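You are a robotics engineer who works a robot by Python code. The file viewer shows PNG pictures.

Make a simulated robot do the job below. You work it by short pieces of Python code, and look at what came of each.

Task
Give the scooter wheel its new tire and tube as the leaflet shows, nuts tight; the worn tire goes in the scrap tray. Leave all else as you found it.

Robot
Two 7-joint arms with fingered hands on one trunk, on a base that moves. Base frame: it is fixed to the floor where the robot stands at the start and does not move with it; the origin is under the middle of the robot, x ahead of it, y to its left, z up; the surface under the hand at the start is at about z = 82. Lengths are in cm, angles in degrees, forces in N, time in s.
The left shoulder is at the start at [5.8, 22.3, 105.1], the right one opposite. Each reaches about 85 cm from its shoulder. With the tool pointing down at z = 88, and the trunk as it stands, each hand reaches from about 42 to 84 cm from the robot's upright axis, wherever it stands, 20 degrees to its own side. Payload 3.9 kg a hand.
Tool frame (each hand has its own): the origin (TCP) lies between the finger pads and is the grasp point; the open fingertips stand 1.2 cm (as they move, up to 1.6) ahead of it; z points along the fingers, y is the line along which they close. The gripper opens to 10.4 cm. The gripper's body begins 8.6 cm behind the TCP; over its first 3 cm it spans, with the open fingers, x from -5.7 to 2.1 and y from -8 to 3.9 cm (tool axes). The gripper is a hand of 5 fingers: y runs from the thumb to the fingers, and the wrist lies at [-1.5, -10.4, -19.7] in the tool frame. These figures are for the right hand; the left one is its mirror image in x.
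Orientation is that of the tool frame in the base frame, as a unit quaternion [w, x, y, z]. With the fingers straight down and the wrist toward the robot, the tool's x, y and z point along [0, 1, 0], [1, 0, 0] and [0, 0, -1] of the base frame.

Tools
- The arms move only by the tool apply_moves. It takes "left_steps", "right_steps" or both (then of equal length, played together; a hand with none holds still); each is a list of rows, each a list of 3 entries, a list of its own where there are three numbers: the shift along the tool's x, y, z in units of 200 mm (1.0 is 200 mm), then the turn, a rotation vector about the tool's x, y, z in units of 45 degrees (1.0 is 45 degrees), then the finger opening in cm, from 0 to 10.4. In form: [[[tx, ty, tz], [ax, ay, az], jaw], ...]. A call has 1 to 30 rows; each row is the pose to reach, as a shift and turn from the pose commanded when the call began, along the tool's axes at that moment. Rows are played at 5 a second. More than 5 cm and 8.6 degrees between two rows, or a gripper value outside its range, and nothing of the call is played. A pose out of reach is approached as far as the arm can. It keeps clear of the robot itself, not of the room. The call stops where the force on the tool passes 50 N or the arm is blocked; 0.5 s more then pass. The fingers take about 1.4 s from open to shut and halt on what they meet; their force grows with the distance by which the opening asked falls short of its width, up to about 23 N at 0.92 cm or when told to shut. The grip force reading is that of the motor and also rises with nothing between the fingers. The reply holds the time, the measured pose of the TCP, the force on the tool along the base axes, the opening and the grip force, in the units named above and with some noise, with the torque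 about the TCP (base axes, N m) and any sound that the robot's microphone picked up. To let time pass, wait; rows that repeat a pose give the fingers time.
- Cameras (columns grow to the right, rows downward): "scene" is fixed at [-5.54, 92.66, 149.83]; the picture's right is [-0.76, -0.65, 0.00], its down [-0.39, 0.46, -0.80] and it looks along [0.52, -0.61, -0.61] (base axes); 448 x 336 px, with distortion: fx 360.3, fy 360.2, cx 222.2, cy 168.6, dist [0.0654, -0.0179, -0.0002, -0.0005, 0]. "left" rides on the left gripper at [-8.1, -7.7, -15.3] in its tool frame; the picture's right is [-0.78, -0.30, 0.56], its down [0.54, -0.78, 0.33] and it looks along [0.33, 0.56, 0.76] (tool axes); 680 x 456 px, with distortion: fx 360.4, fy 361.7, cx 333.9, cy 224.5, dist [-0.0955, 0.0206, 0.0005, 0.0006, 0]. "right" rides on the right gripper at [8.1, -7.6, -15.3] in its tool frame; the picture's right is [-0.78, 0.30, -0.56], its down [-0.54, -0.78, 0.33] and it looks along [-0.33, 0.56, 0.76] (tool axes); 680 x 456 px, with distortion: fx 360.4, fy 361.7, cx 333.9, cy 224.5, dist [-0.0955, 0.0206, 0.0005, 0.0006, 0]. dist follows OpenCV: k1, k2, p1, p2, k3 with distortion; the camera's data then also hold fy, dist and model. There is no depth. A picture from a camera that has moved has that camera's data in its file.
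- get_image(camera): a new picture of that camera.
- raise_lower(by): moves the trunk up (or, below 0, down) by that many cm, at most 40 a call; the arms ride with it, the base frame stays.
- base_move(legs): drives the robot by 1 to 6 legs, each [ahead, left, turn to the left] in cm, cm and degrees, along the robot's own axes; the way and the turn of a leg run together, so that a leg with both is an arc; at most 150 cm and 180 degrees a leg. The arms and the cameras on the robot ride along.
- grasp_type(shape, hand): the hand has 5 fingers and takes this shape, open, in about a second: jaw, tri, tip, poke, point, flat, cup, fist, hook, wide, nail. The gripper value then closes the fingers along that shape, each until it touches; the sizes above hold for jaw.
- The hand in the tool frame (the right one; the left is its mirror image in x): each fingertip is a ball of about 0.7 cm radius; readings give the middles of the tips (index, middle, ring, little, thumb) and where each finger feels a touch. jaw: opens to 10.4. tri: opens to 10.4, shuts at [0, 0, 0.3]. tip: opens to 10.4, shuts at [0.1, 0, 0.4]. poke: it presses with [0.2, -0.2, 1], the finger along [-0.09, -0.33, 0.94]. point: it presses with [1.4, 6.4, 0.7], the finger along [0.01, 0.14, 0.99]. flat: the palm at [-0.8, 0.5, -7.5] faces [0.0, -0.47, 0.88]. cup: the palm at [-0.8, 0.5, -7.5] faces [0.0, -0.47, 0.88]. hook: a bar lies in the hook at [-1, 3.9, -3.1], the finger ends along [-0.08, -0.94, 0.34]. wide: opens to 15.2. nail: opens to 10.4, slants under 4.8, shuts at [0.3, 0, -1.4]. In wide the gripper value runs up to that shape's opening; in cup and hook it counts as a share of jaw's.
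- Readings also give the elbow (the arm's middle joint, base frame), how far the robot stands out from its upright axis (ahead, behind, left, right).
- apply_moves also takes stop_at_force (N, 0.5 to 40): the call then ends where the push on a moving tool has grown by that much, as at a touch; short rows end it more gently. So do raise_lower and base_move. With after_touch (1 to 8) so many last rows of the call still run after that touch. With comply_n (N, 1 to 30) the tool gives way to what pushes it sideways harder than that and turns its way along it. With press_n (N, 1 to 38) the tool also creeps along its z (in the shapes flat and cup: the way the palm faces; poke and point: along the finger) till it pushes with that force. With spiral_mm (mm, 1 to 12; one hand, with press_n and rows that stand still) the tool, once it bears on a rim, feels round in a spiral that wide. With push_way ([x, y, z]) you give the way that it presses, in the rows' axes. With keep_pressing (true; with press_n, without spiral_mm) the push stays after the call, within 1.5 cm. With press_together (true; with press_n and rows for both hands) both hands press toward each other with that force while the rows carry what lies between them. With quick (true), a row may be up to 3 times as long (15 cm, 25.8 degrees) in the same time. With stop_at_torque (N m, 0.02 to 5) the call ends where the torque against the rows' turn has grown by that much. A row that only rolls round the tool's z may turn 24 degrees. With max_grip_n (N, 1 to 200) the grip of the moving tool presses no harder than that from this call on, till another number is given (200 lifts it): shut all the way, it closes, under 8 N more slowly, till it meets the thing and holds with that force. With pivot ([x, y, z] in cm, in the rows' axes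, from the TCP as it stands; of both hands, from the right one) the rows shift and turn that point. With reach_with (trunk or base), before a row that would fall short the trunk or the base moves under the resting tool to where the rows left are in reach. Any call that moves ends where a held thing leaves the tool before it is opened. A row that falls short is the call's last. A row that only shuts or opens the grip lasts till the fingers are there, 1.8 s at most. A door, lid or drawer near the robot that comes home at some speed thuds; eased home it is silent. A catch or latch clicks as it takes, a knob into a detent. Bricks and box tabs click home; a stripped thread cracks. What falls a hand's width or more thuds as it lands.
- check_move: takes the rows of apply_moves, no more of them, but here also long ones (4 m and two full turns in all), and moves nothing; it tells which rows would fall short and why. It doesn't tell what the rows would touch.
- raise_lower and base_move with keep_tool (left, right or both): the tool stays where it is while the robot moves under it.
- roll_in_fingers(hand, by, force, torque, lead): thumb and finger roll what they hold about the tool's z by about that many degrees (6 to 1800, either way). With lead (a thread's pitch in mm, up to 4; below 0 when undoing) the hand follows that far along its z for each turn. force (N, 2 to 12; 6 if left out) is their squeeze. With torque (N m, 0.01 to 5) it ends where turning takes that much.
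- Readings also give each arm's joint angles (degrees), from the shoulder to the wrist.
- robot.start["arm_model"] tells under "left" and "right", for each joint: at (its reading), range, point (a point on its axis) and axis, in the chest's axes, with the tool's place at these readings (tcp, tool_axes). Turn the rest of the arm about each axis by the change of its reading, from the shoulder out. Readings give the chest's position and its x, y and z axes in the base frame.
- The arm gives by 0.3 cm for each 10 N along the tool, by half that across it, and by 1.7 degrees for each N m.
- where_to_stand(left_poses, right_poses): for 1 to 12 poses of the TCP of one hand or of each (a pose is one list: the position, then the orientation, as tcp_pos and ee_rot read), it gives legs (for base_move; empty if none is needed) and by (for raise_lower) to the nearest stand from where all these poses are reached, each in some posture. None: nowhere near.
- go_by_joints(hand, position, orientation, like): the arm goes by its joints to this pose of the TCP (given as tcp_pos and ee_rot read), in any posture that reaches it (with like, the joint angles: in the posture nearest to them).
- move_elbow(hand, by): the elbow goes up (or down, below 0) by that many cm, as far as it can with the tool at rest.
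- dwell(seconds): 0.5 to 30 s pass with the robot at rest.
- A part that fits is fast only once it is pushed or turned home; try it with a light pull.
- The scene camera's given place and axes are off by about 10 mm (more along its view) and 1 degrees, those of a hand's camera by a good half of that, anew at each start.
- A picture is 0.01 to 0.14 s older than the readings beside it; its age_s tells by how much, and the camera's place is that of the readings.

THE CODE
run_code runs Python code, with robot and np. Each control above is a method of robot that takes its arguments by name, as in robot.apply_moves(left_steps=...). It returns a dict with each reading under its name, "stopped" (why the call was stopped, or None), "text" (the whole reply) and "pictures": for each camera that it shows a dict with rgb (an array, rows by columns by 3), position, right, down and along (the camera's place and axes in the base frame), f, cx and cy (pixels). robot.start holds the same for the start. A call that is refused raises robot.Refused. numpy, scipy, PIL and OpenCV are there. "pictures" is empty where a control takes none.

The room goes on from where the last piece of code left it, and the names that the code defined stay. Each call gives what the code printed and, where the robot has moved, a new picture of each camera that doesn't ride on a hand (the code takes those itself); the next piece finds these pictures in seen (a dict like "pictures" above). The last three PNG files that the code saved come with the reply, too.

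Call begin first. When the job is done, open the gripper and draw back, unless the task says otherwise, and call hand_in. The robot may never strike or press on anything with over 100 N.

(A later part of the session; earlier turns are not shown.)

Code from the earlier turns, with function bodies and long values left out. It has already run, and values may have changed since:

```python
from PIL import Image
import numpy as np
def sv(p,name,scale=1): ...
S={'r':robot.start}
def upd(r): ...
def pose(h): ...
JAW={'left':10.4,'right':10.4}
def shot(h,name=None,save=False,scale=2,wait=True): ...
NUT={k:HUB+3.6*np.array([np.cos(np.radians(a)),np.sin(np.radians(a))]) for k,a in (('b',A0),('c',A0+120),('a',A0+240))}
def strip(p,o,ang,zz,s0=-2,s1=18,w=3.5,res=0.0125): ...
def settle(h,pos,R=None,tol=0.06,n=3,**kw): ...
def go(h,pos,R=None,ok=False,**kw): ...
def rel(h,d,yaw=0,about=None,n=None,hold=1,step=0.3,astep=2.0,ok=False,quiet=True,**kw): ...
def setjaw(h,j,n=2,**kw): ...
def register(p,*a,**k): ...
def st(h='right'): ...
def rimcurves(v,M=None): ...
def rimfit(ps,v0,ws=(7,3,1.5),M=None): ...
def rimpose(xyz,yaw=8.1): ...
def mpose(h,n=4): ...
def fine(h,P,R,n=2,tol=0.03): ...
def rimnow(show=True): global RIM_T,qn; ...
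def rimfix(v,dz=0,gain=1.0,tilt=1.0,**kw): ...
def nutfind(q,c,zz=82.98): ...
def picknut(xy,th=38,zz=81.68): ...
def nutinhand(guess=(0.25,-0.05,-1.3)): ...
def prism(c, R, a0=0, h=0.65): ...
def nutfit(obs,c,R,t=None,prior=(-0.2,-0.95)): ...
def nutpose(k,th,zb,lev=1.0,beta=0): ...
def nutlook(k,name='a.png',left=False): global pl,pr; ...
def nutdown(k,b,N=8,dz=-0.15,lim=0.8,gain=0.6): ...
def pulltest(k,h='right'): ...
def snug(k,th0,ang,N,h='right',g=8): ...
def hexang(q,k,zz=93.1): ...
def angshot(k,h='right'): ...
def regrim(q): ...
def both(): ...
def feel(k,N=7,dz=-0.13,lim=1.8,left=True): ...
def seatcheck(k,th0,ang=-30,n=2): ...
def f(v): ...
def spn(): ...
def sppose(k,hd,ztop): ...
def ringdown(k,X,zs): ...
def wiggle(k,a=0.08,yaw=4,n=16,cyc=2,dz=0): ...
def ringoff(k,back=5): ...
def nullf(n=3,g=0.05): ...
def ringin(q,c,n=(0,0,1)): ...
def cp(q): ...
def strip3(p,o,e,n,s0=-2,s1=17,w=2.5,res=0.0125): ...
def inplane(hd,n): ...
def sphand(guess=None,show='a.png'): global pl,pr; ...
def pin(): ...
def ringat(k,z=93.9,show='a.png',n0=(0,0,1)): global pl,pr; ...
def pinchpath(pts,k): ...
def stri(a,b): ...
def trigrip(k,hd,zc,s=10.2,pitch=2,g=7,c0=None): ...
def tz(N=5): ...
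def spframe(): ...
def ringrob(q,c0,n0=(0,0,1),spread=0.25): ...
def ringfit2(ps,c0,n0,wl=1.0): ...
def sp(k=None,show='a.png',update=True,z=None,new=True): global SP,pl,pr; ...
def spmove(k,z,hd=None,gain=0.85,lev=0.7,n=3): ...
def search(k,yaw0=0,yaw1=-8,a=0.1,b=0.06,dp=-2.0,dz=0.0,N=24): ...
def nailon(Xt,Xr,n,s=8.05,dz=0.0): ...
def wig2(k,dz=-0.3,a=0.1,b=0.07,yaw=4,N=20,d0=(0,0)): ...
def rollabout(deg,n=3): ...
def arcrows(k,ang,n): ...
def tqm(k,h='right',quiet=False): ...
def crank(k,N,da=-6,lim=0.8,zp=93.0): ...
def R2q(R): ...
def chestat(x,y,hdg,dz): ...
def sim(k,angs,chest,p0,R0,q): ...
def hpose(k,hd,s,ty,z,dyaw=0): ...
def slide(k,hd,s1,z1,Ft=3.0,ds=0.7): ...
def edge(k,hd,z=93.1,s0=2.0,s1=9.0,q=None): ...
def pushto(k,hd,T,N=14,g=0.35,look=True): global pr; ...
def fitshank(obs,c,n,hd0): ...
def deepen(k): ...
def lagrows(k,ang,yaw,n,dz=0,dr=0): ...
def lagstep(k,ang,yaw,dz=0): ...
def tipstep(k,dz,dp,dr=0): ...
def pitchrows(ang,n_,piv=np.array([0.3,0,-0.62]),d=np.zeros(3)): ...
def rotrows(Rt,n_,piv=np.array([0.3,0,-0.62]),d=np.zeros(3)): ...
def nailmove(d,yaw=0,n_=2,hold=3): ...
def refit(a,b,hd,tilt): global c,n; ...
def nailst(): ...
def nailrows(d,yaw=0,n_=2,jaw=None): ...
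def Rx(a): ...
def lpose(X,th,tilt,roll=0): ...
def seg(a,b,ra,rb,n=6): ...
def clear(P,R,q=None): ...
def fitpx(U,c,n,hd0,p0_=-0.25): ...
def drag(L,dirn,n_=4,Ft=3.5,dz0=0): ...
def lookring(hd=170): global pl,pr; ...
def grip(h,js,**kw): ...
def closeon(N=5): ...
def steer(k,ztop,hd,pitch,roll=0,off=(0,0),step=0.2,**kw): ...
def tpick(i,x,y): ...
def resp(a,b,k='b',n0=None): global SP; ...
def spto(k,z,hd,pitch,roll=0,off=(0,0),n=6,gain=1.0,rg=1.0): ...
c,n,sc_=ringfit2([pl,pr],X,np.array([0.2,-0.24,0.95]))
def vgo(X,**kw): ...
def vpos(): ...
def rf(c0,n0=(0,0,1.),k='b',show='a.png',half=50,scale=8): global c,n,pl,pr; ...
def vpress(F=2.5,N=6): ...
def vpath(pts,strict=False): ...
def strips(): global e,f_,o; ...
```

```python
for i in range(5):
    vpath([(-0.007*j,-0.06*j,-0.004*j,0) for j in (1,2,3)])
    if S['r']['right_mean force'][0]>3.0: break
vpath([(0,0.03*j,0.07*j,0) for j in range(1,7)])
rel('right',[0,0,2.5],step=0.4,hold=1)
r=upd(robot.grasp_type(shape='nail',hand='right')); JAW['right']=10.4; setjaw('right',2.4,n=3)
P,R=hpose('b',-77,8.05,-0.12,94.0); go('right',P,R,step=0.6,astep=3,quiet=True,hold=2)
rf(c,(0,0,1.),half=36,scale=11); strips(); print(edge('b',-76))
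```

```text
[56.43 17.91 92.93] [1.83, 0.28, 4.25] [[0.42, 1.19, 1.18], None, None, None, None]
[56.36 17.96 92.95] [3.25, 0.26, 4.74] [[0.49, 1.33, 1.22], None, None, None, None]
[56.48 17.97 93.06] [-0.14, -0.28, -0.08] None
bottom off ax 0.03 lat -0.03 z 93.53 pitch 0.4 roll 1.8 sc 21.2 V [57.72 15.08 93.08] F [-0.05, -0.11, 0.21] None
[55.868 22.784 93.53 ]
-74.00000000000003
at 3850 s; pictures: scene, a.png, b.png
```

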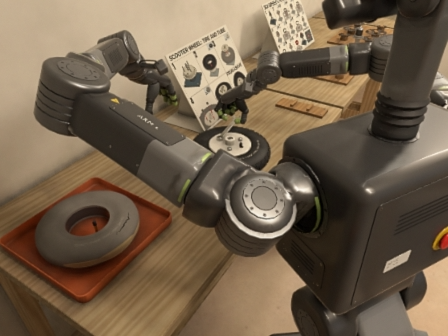

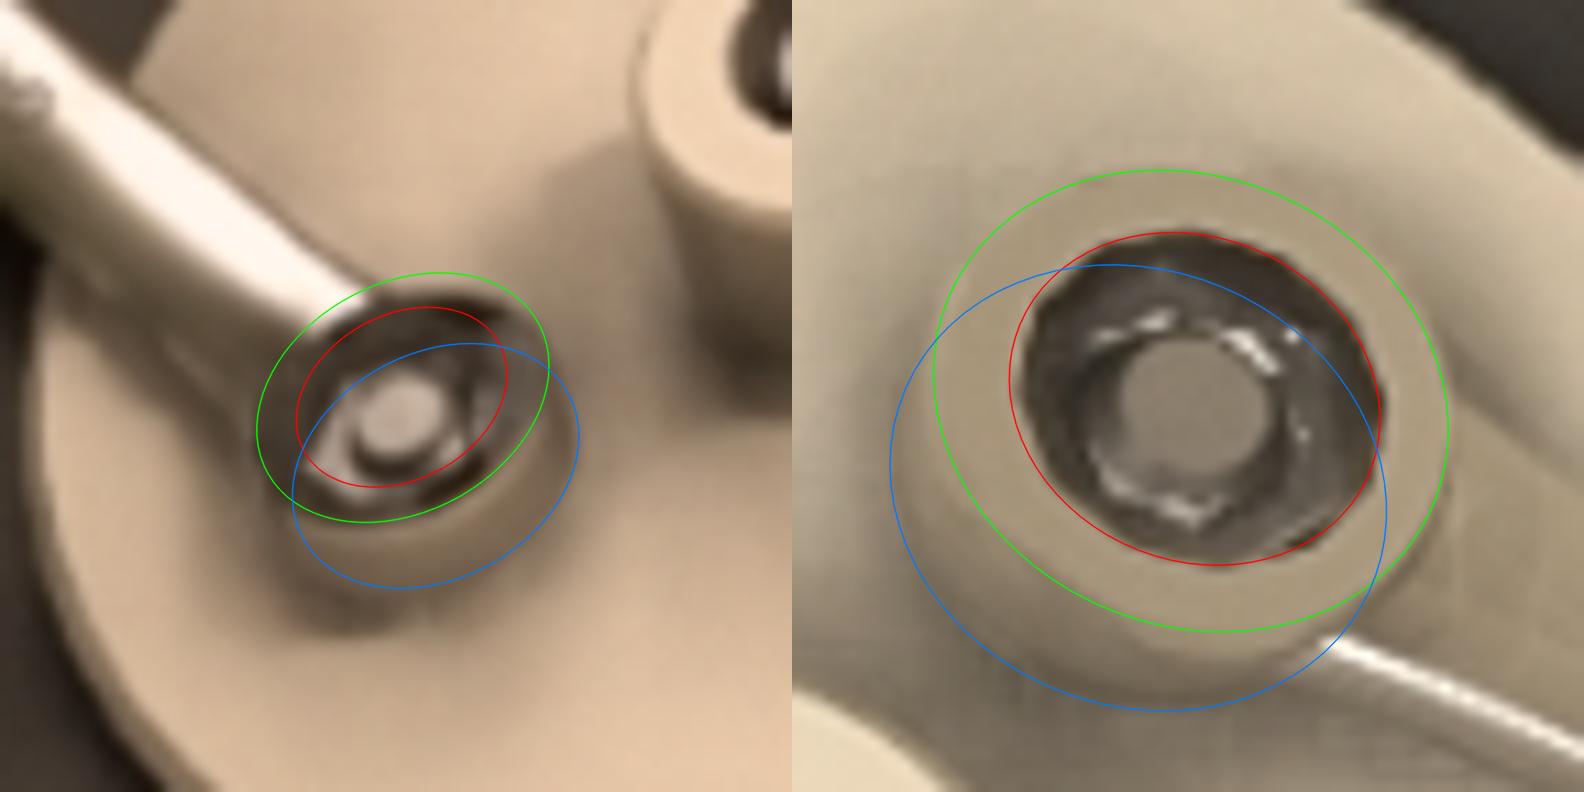

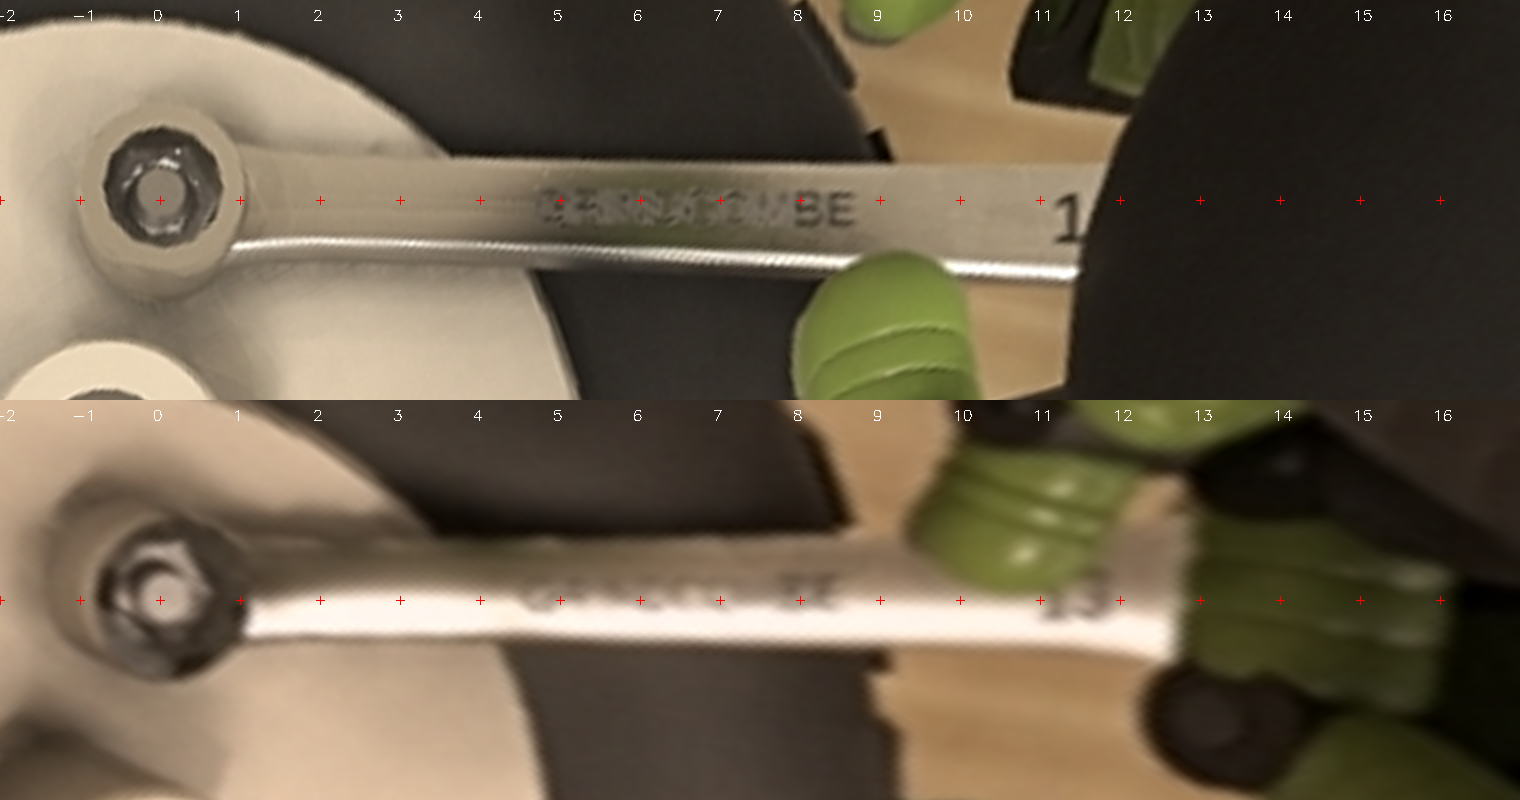

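```python
P,R=hpose('b',-72.5,8.05,-0.12,92.3); go('right',P,R,step=0.3,astep=2,quiet=True,hold=1,stop_at_force=2); settle('right',P,R,tol=0.08,n=2)
r=rel('right',[0,0,-0.8],step=0.08,hold=0,stop_at_force=2,ok=True); r=upd(robot.dwell(seconds=0.5)); st(); print(r.get('right_touch'))
pl,pr=both(); strips()
```

```text
[58.36 14.99 91.72] F [0.16, -0.46, 0.3] Ttool [ 0.03  0.02 -0.  ] w 2.43 gf 0.1 tipz [-1.46, -4.75, -5.58, -6.2, -1.5]
None
[55.868 22.784 93.53 ]
at 3861 s; pictures: scene, b.png
```

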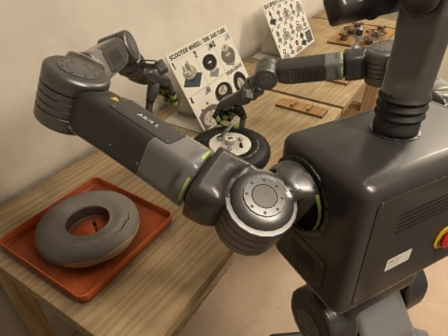

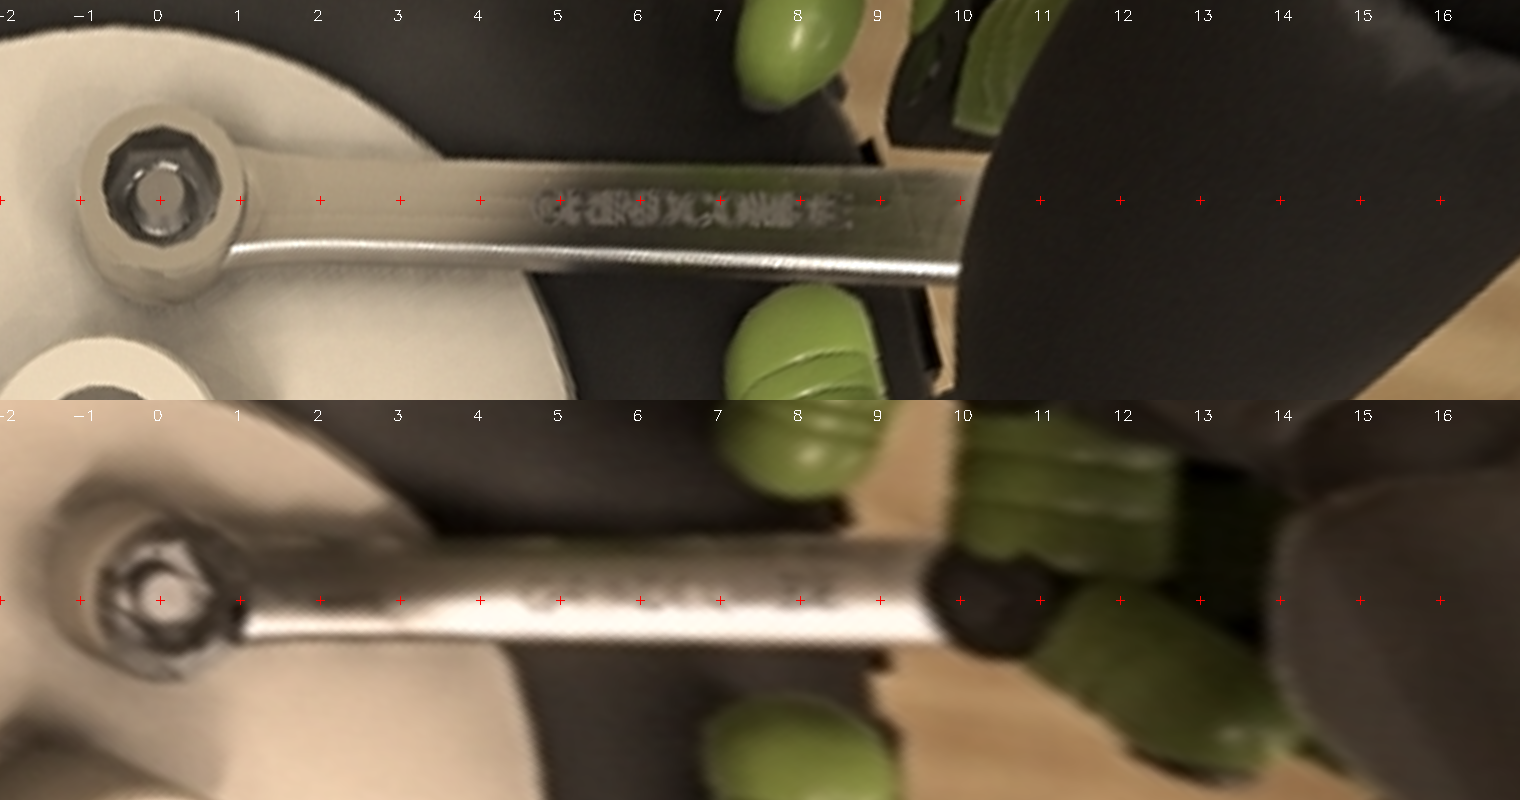

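```python
for i in range(5):
    if S['r']['right_mean force'][2]>1.8: break
    rel('right',[0,0,-0.07],n=1,hold=3)
st(); print(S['r'].get('right_touch'))
closeon()
rel('right',[0,0,0.22],n=2,hold=3); st(); print(S['r'].get('right_touch'))
r=grip('right',[0,0,0],max_grip_n=9); r=upd(robot.dwell(seconds=0.5)); tqm('b')
```

```text
[58.46 14.94 91.68] F [-0.56, -0.31, 1.9] Ttool [ 0.04 -0.01 -0.  ] w 2.49 gf 0.0 tipz [-1.46, -4.75, -5.58, -6.2, -1.44]
[None, None, None, None, [0.07, -2.1, -0.67]]
right t 3867.0 pos [58.49, 14.96, 91.69] q [0.002, 0.592, 0.806, 0.001] F [1.0, 0.3, 2.9] T [0.02, 0.0, 0.04] w 0.96 gf 5.1 stop None
   >> left_mean force: [-0.12, -0.14, 0.21]
   >> right_mean force: [0.41, -0.28, 2.76]
   >> right_touch: [[0.28, 0.64, -0.76], -, -, -, [0.24, -0.76, -0.95]]
   >> right joints allow a turn about the tool's z of: [130.0, -60.0]
   tips [[0.36, 1.06, -1.46], [-0.79, -0.27, -4.93], [-2.57, -0.7, -5.84], [-3.63, -0.86, -6.57], [0.26, -1.44, -1.52]]
[58.49 14.94 91.7 ] F [1.11, -0.42, 2.89] Ttool [-0.01 -0.    0.  ] w 0.94 gf 4.9 tipz [-1.42, -5.71, -6.35, -6.93, -1.52]
[[0.18, 0.67, -0.87], None, None, None, [0.22, -0.82, -1.03]]
[58.47 14.88 91.78] F [0.52, -0.58, -0.06] Ttool [ 0.02  0.01 -0.01] w 0.86 gf 5.1 tipz [-1.42, -5.74, -6.33, -6.99, -1.52]
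[[0.06, 0.49, -0.9], None, None, None, [0.16, -0.78, -0.91]]
right t 3870.8 pos [58.52, 14.92, 91.82] q [0.002, 0.592, 0.806, 0.001] F [0.7, -0.9, -1.0] T [0.02, 0.01, 0.0] w 0.86 gf 5.4 stop None
   >> left_mean force: [-0.27, -0.19, -0.06]
   >> right_mean force: [0.29, -1.11, -0.61]
   >> right_touch: [[-0.05, 0.55, -0.74], -, -, -, [0.17, -0.77, -0.86]]
   >> right joints allow a turn about the tool's z of: [130.0, -60.0]
   tips [[0.33, 1.14, -1.42], [-0.77, -0.37, -5.51], [-2.54, -0.64, -6.24], [-3.71, -0.66, -6.65], [0.26, -1.44, -1.52]]
hd -71.4 tq 0.01 Fr 1.2 Fz -0.5 Tz 0.01 pin 92.74 w 0.86 gf 5.0 [-0.76, -0.91] []
at 3872 s; pictures: scene
```

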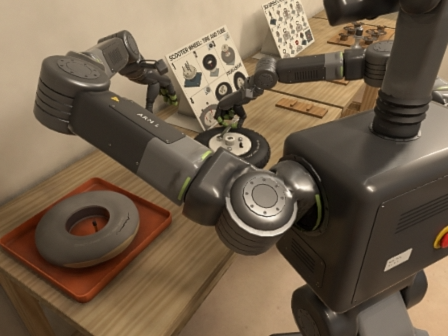

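```python
t=crank('b',4,da=-5,lim=0.75,zp=92.78)
rf(c,(0,0,1.),half=36,scale=11)
```

```text
hd -71.4 tq 0.01 Fr 1.2 Fz -0.5 Tz 0.01 pin 92.74 w 0.86 gf 5.0 [-0.76, -0.91] []
hd -74.8 tq 0.29 Fr 1.3 Fz 0.2 Tz 0.03 pin 92.85 w 0.78 gf 9.0 [-0.86, -0.83] []
hd -80.1 tq 0.33 Fr 0.5 Fz 0.5 Tz 0.02 pin 92.84 w 0.78 gf 8.5 [-0.79, -0.76] []
hd -85.3 tq 0.34 Fr -0.5 Fz 0.6 Tz 0.04 pin 92.90 w 0.78 gf 8.9 [-0.75, -0.84] []
hd -89.1 tq 0.39 Fr -0.3 Fz 1.2 Tz 0.05 pin 92.82 w 0.78 gf 8.6 [-0.78, -0.82] []
bottom off ax -0.01 lat 0.04 z 93.43 pitch 2.5 roll 0.4 sc 21.7 V [55.91 14.64 90.95] F [4.22, 0.77, 1.09] [[-0.06, 0.52, -0.78], None, None, None, [0.09, -0.81, -0.78]]
at 3882 s; pictures: scene, a.png
```

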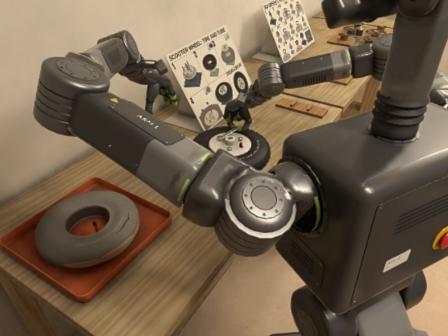

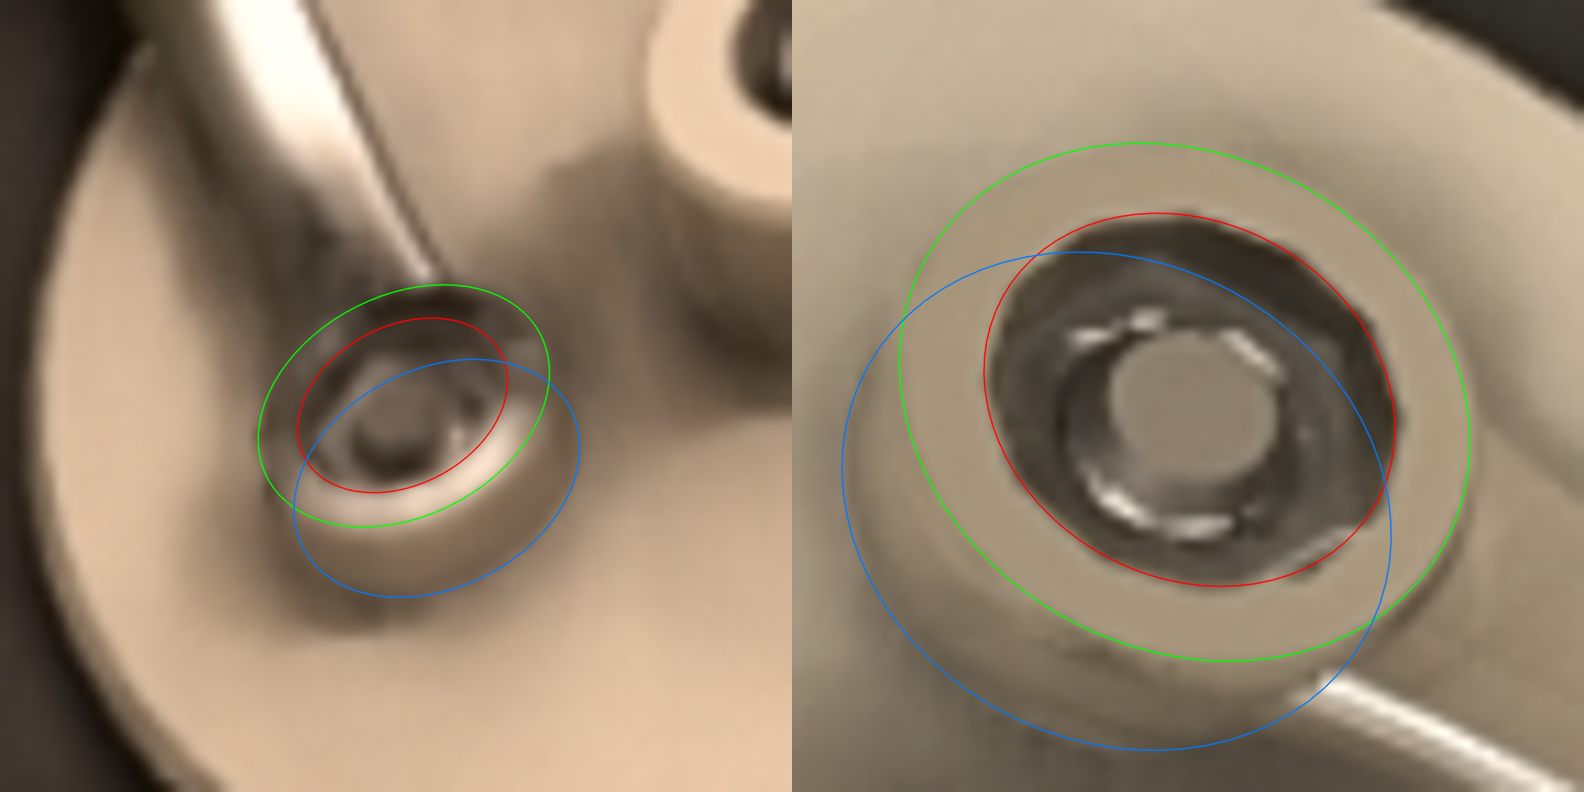

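```python
t=crank('b',6,da=-5,lim=0.75,zp=92.85)
rf(c,(0,0,1.),half=70,scale=6); print(edge('b',-118))
```

```text
hd -89.1 tq 0.35 Fr -0.7 Fz 1.1 Tz 0.03 pin 92.81 w 0.78 gf 9.3 [-0.78, -0.78] []
hd -94.0 tq 0.39 Fr -0.6 Fz 1.8 Tz 0.02 pin 92.88 w 0.77 gf 8.3 [-0.72, -0.76] []
hd -99.6 tq 0.43 Fr -1.5 Fz 1.9 Tz 0.00 pin 92.86 w 0.77 gf 9.3 [-0.82, -0.83] []
hd -104.5 tq 0.50 Fr -1.6 Fz 1.6 Tz 0.03 pin 92.88 w 0.78 gf 9.0 [-0.67, -0.82] []
hd -109.6 tq 0.55 Fr 0.8 Fz 1.6 Tz -0.03 pin 92.93 w 0.84 gf 9.2 [-0.78, -0.83] []
hd -113.8 tq 0.54 Fr -0.3 Fz 2.4 Tz 0.02 pin 92.86 w 0.84 gf 9.1 [-0.78, -0.86] []
hd -118.8 tq 0.53 Fr -2.3 Fz 2.3 Tz 0.06 pin 92.95 w 0.83 gf 8.6 [-0.8, -0.8] []
bottom off ax 0.02 lat 0.11 z 93.31 pitch 1.7 roll -1.8 sc 24.2 V [51.85 15.7  91.09] F [6.89, -0.56, 1.9] [[-0.21, 0.59, -0.81], None, None, None, [-0.02, -0.78, -0.8]]
-119.50000000000003
at 3895 s; pictures: scene, a.png
```

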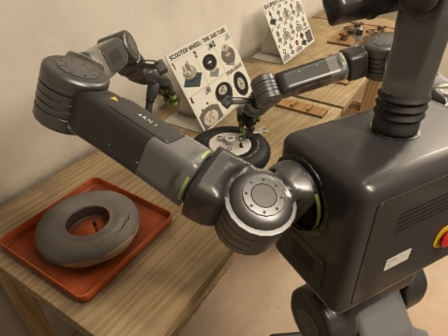

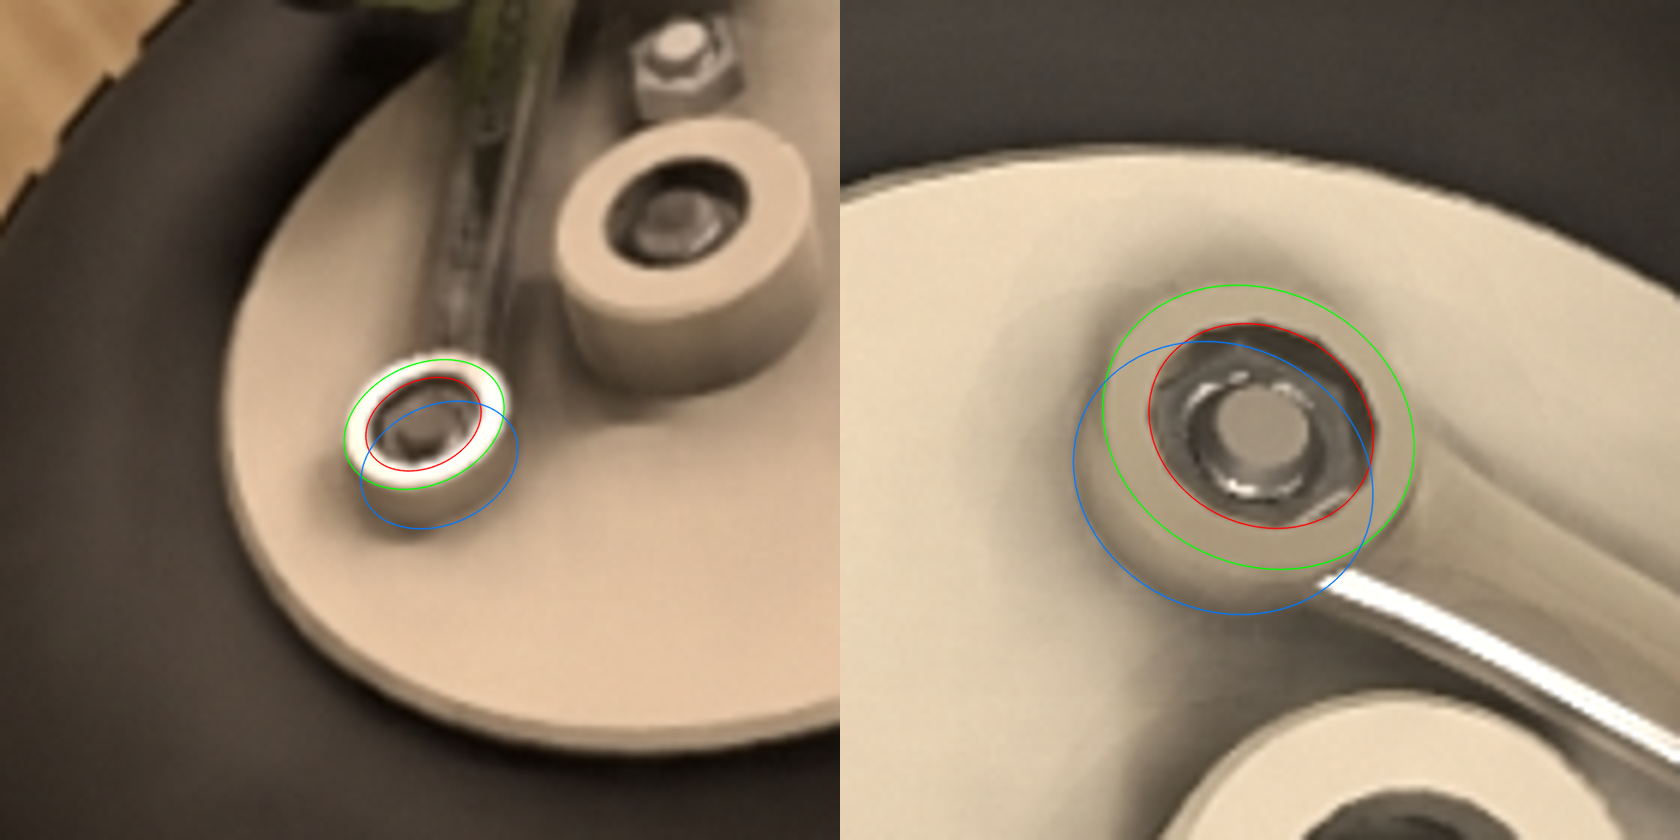

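```python
t=crank('b',3,da=-2.5,lim=0.75,zp=92.92)
rf(c,(0,0,1.),half=70,scale=6); print(edge('b',-125))
sv(pr,'b.png',2)
```

```text
hd -118.8 tq 0.52 Fr -2.8 Fz 1.9 Tz 0.03 pin 92.95 w 0.83 gf 8.8 [-0.81, -0.8] []
hd -121.2 tq 0.56 Fr -1.8 Fz 2.3 Tz 0.03 pin 92.75 w 0.83 gf 9.1 [-0.82, -0.77] []
hd -123.5 tq 0.54 Fr 0.4 Fz 1.6 Tz 0.05 pin 92.83 w 0.83 gf 9.0 [-0.82, -0.79] []
hd -125.2 tq 0.73 Fr -0.6 Fz 1.6 Tz 0.07 pin 92.90 w 0.83 gf 9.2 [-0.8, -0.92] []
bottom off ax -0.06 lat 0.01 z 93.53 pitch 1.9 roll 0.2 sc 23.5 V [51.08 16.19 91.04] F [7.68, -3.98, 1.8] [[-0.17, 0.56, -0.84], None, None, None, [0.04, -0.71, -0.88]]
-126.00000000000003
at 3903 s; pictures: scene, a.png, b.png
```

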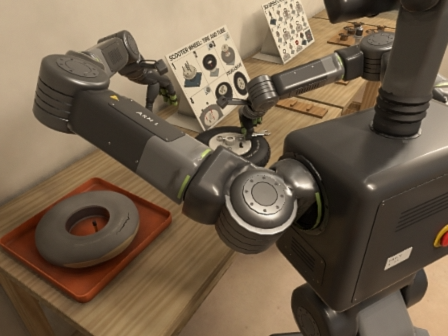

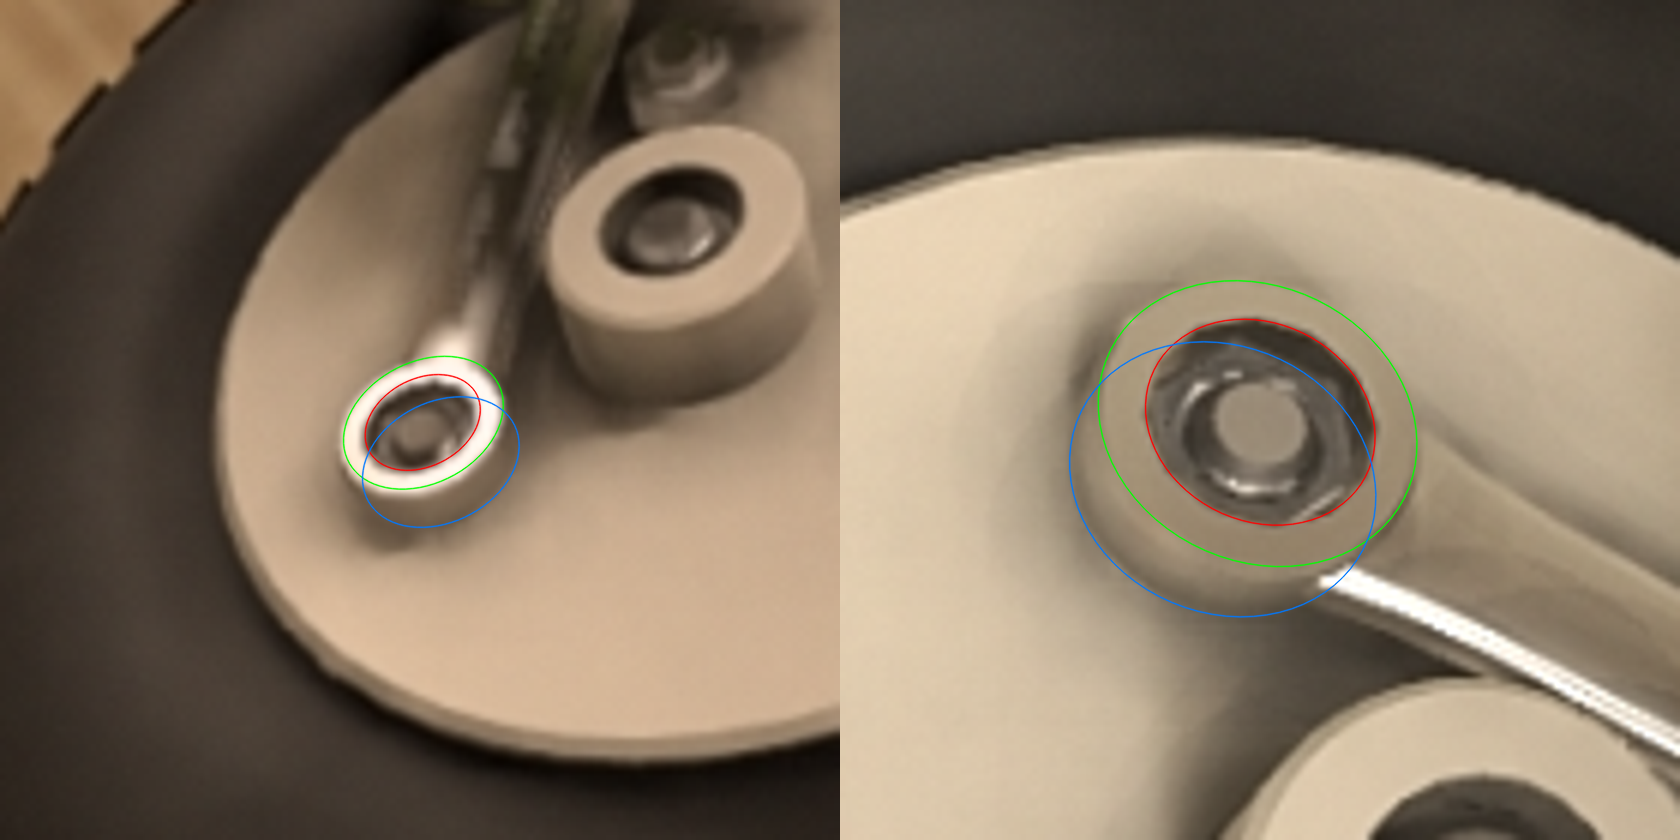

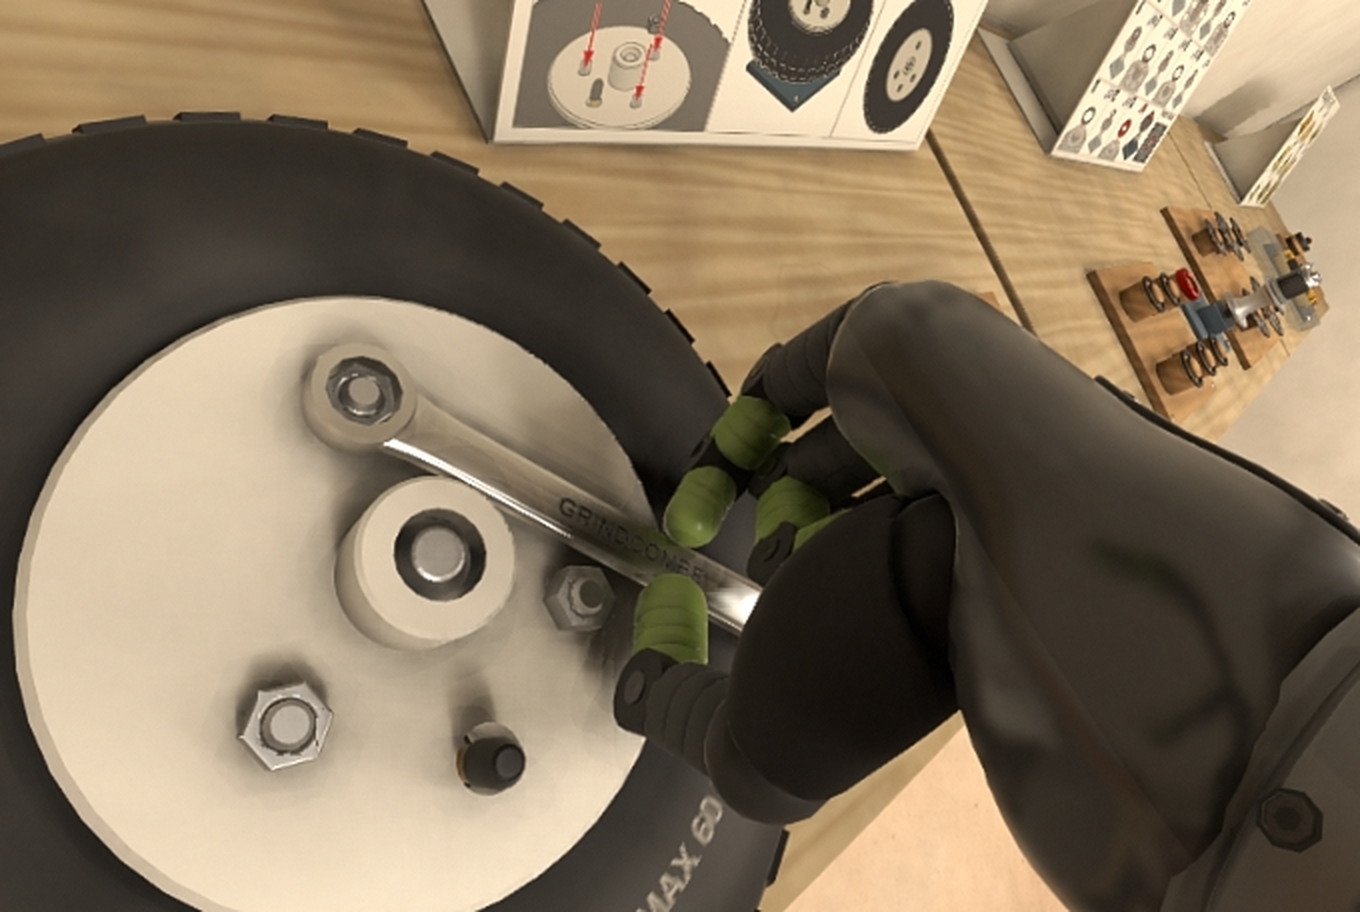

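```python
ims=[strip(pr,NUT['b'],-126,92.85,s0=-2,s1=10,w=3,res=0.008)]
r=grip('right',[0,0,0],max_grip_n=12); r=upd(robot.dwell(seconds=0.5))
for i in range(5):
    t=lagstep('b',-1.2,0)
    if t>1.05 or S['r']['right_gripper_width']<0.5: break
pr=shot('right'); register(pr); print(edge('b',-126)); tqm('b')
ims.append(strip(pr,NUT['b'],-126,92.85,s0=-2,s1=10,w=3,res=0.008))
Image.fromarray(np.vstack(ims)).save('a.png')
```

```text
right t 3905.9 pos [51.08, 16.08, 91.97] q [0.005, 0.907, 0.42, -0.002] F [6.0, -4.5, 3.1] T [0.07, 0.07, 0.0] w 0.9 gf 11.9 stop None
   >> left_mean force: [-0.03, -0.01, -0.2]
   >> right_mean force: [6.05, -4.54, 2.19]
   >> right_touch: [[-0.11, 0.61, -0.86], -, -, -, [0.0, -0.8, -0.75]]
   >> right joints allow a turn about the tool's z of: [120.0, -190.0]
   tips [[0.28, 1.1, -1.34], [-0.84, -0.26, -5.86], [-2.52, -0.44, -6.49], [-3.69, -0.57, -7.01], [0.23, -1.32, -1.56]]
hd -127.2 tq 0.79 Fr -0.8 Fz 2.4 Tz 0.06 pin 92.84 w 0.91 gf 11.6 [-0.87, -0.85] []
hd -128.2 tq 0.71 Fr -0.8 Fz 1.5 Tz 0.03 pin 92.88 w 0.91 gf 12.1 [-0.78, -0.75] []
hd -128.4 tq 0.87 Fr -0.3 Fz 2.1 Tz 0.02 pin 92.88 w 0.9 gf 12.0 [-0.79, -0.8] []
hd -129.3 tq 1.02 Fr -1.9 Fz 0.9 Tz 0.06 pin 92.91 w 0.95 gf 11.4 [-0.67, -0.65] []
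hd -129.7 tq 1.21 Fr -1.3 Fz 1.3 Tz -0.01 pin 92.92 w 0.93 gf 12.0 [-0.61, -0.69] []
-128.70000000000002
hd -129.6 tq 1.25 Fr -0.9 Fz 0.8 Tz 0.02 pin 92.92 w 0.93 gf 12.0 [-0.65, -0.66] []
at 3914 s; pictures: scene, a.png
```

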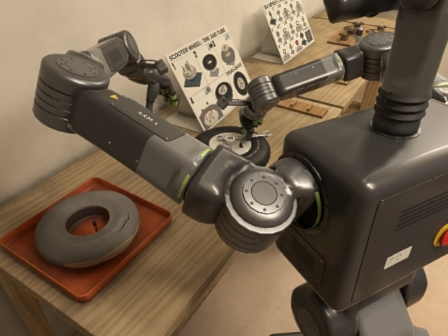

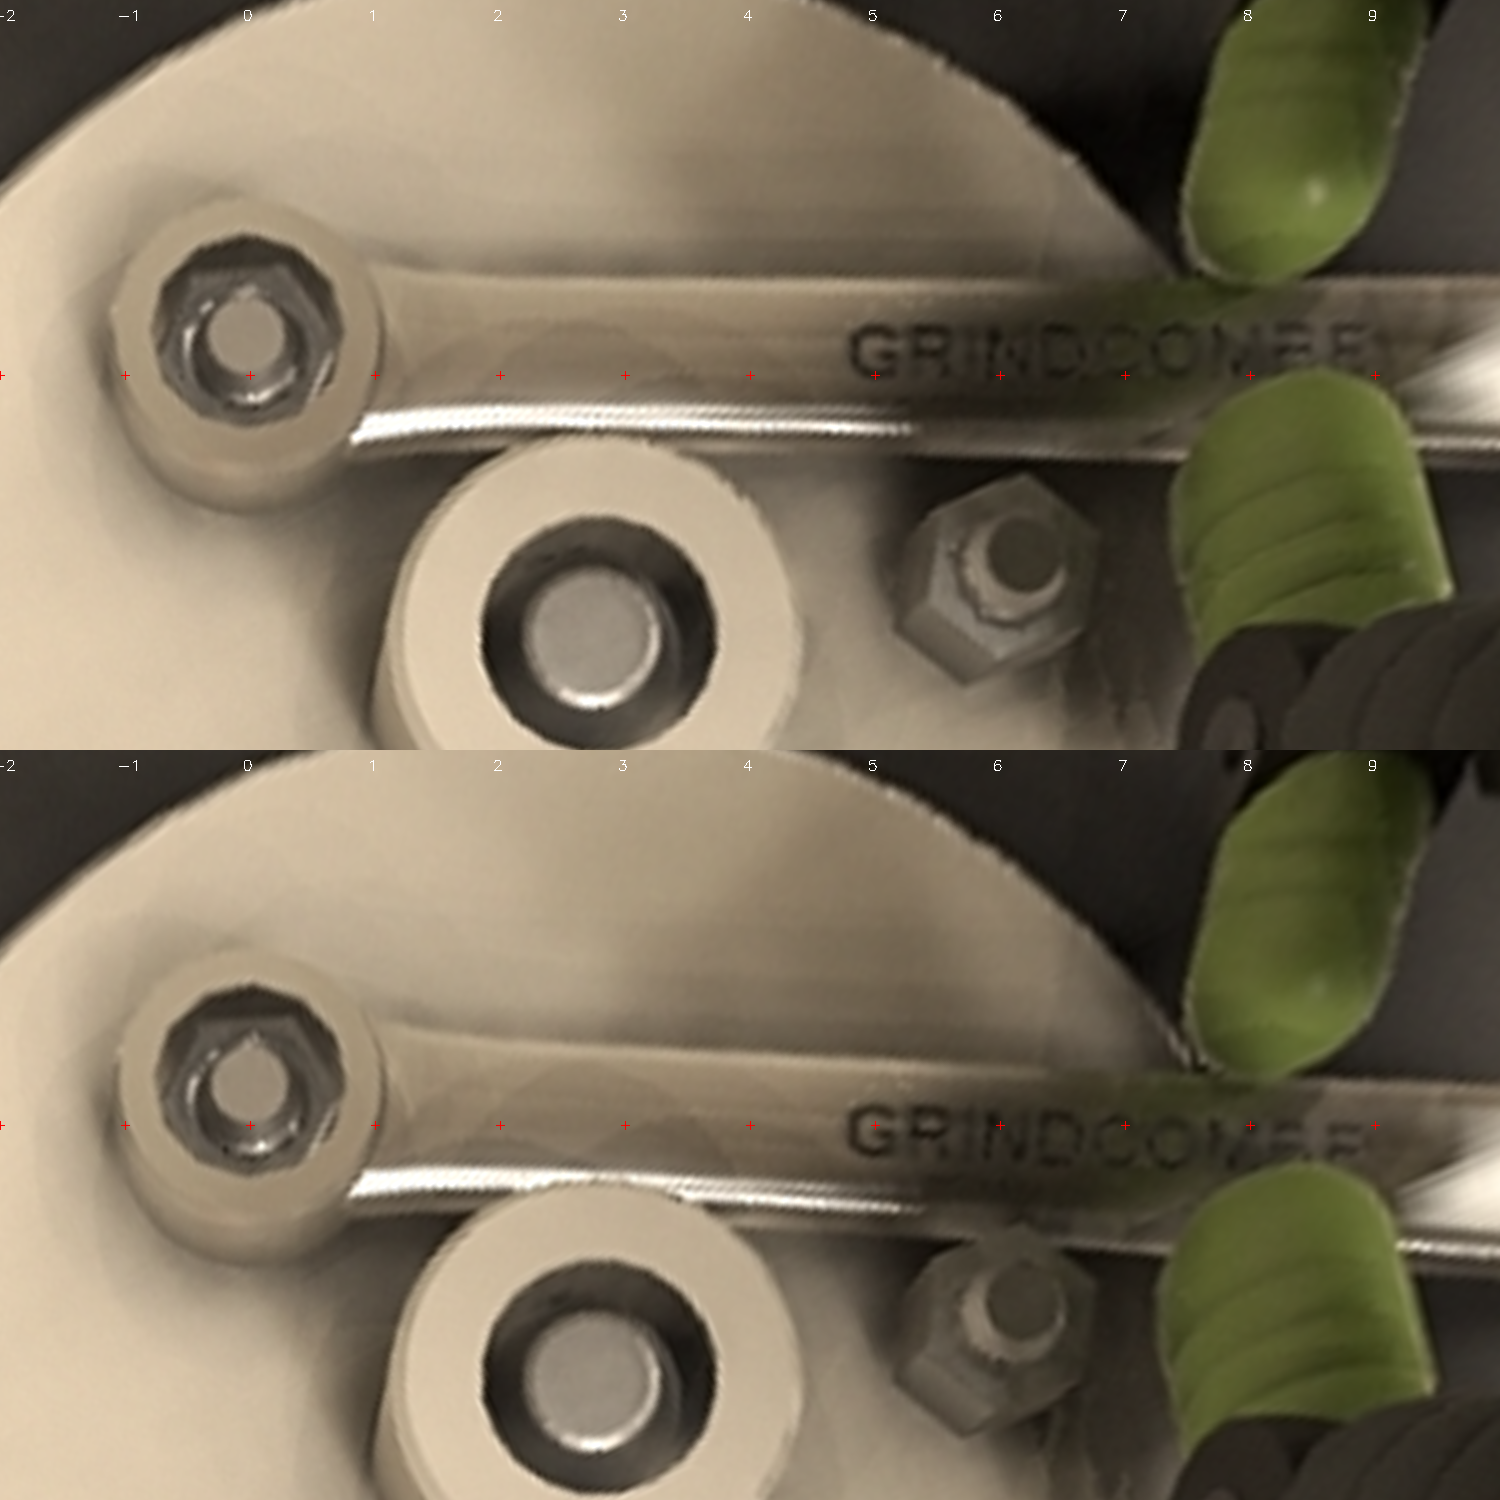

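```python
for i in range(5):
    t=lagstep('b',1.3,0)
    if t<0.15: break
r=grip('right',[0,0],max_grip_n=6)
rel('right',[0,0,0],yaw=4.5,about=NUT['b'],astep=1,hold=4); tqm('b')
rf(np.r_[NUT['b'],93.45],(0,0,1.),half=70,scale=6); print(edge('b',-122))
p,R=pose('right'); print(np.degrees(np.arctan2(-R[1,0],-R[0,0])))
```

```text
hd -129.3 tq 1.00 Fr 2.1 Fz 1.2 Tz -0.08 pin 92.89 w 0.94 gf 11.9 [-0.8, -0.69] []
hd -128.5 tq 0.79 Fr -0.1 Fz 1.4 Tz -0.05 pin 92.94 w 0.89 gf 11.4 [-0.79, -0.85] []
hd -128.2 tq 0.55 Fr 0.1 Fz 2.1 Tz -0.02 pin 92.94 w 0.85 gf 12.1 [-0.78, -0.75] []
hd -127.3 tq 0.43 Fr 0.2 Fz 1.6 Tz 0.03 pin 92.77 w 0.86 gf 11.9 [-0.83, -0.74] []
hd -126.4 tq 0.18 Fr 0.8 Fz 2.4 Tz 0.11 pin 92.78 w 0.83 gf 12.1 [-0.77, -0.81] []
right t 3923.4 pos [51.13, 16.38, 91.85] q [0.004, 0.907, 0.421, -0.003] F [2.4, -2.2, 2.7] T [0.03, 0.03, 0.02] w 0.84 gf 6.8 stop None
   >> left_mean force: [0.06, 0.02, 0.07]
   >> right_mean force: [2.24, -1.83, 2.1]
   >> right_touch: [[0.06, 0.45, -0.87], -, -, -, [0.15, -0.71, -0.85]]
   >> right joints allow a turn about the tool's z of: [120.0, -190.0]
   tips [[0.37, 1.1, -1.4], [-0.84, -0.26, -5.86], [-2.52, -0.44, -6.49], [-3.69, -0.57, -7.01], [0.43, -1.53, -1.42]]
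hd -125.1 tq -0.21 Fr -0.2 Fz 3.1 Tz -0.02 pin 92.89 w 0.8 gf 6.1 [-0.87, -0.79] []
bottom off ax 0.00 lat 0.02 z 93.45 pitch 1.4 roll 0.4 sc 23.8 V [51.23 16.35 91.03] F [-2.4, 1.7, 3.16] [[-0.07, 0.39, -0.91], None, None, None, [0.14, -0.9, -0.73]]
-126.50000000000001
-125.84559231975356
at 3928 s; pictures: scene, a.png
```

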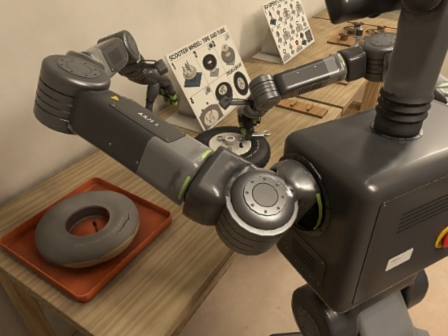

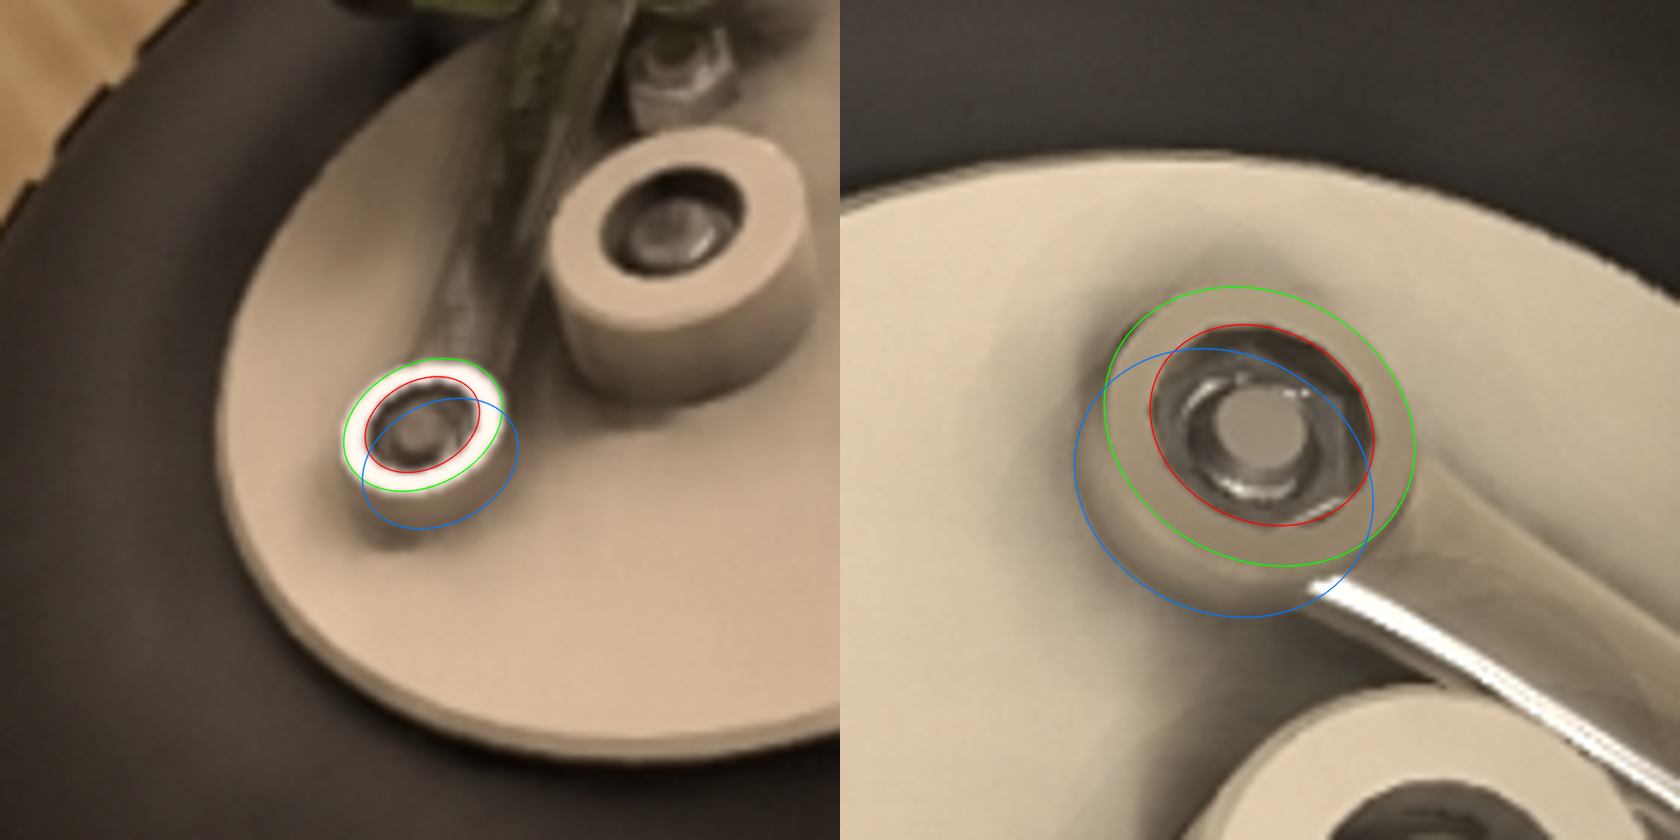

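```python
rel('right',[0,0,0.08],yaw=2.0,about=NUT['b'],astep=1,hold=4); tqm('b')
nullf(3)
pr=shot('right'); register(pr); print(edge('b',-122)); tqm('b')
r=grip('right',[0.9,1.3,1.7,2.0,2.0]); st(); print(S['r'].get('right_touch'))
pr=shot('right'); register(pr); hb=edge('b',-122); print(hb)
Image.fromarray(strip(pr,NUT['b'],-122,92.95,s0=-2,s1=10,w=3,res=0.008)).save('a.png')
```

```text
hd -121.4 tq -0.05 Fr -2.0 Fz 0.4 Tz 0.01 pin 92.83 w 0.8 gf 6.1 [-0.78, -0.79] []
F [0.32, -0.7, 0.2]
-123.30000000000003
hd -120.9 tq 0.05 Fr 0.5 Fz 0.2 Tz 0.01 pin 92.82 w 0.8 gf 6.2 [-0.76, -0.73] []
right t 3939.4 pos [51.6, 16.08, 91.86] q [0.005, 0.881, 0.474, -0.004] F [0.6, -0.3, -0.3] T [0.0, 0.01, 0.01] w 1.91 gf 0.0 stop None
   >> left_mean force: [0.13, -0.06, -0.08]
   >> right_mean force: [0.24, -0.1, 0.27]
   >> right joints allow a turn about the tool's z of: [120.0, -170.0]
   tips [[0.16, 1.86, -1.29], [-0.83, -0.41, -4.65], [-2.53, -0.69, -5.56], [-3.56, -0.79, -6.2], [0.16, -1.88, -1.48]]
[51.6  16.08 91.86] F [0.24, -0.1, 0.27] Ttool [ 0.01 -0.01 -0.01] w 1.91 gf 0.0 tipz [-1.29, -4.65, -5.56, -6.2, -1.48]
None
-123.20000000000002
at 3941 s; pictures: scene, a.png
```

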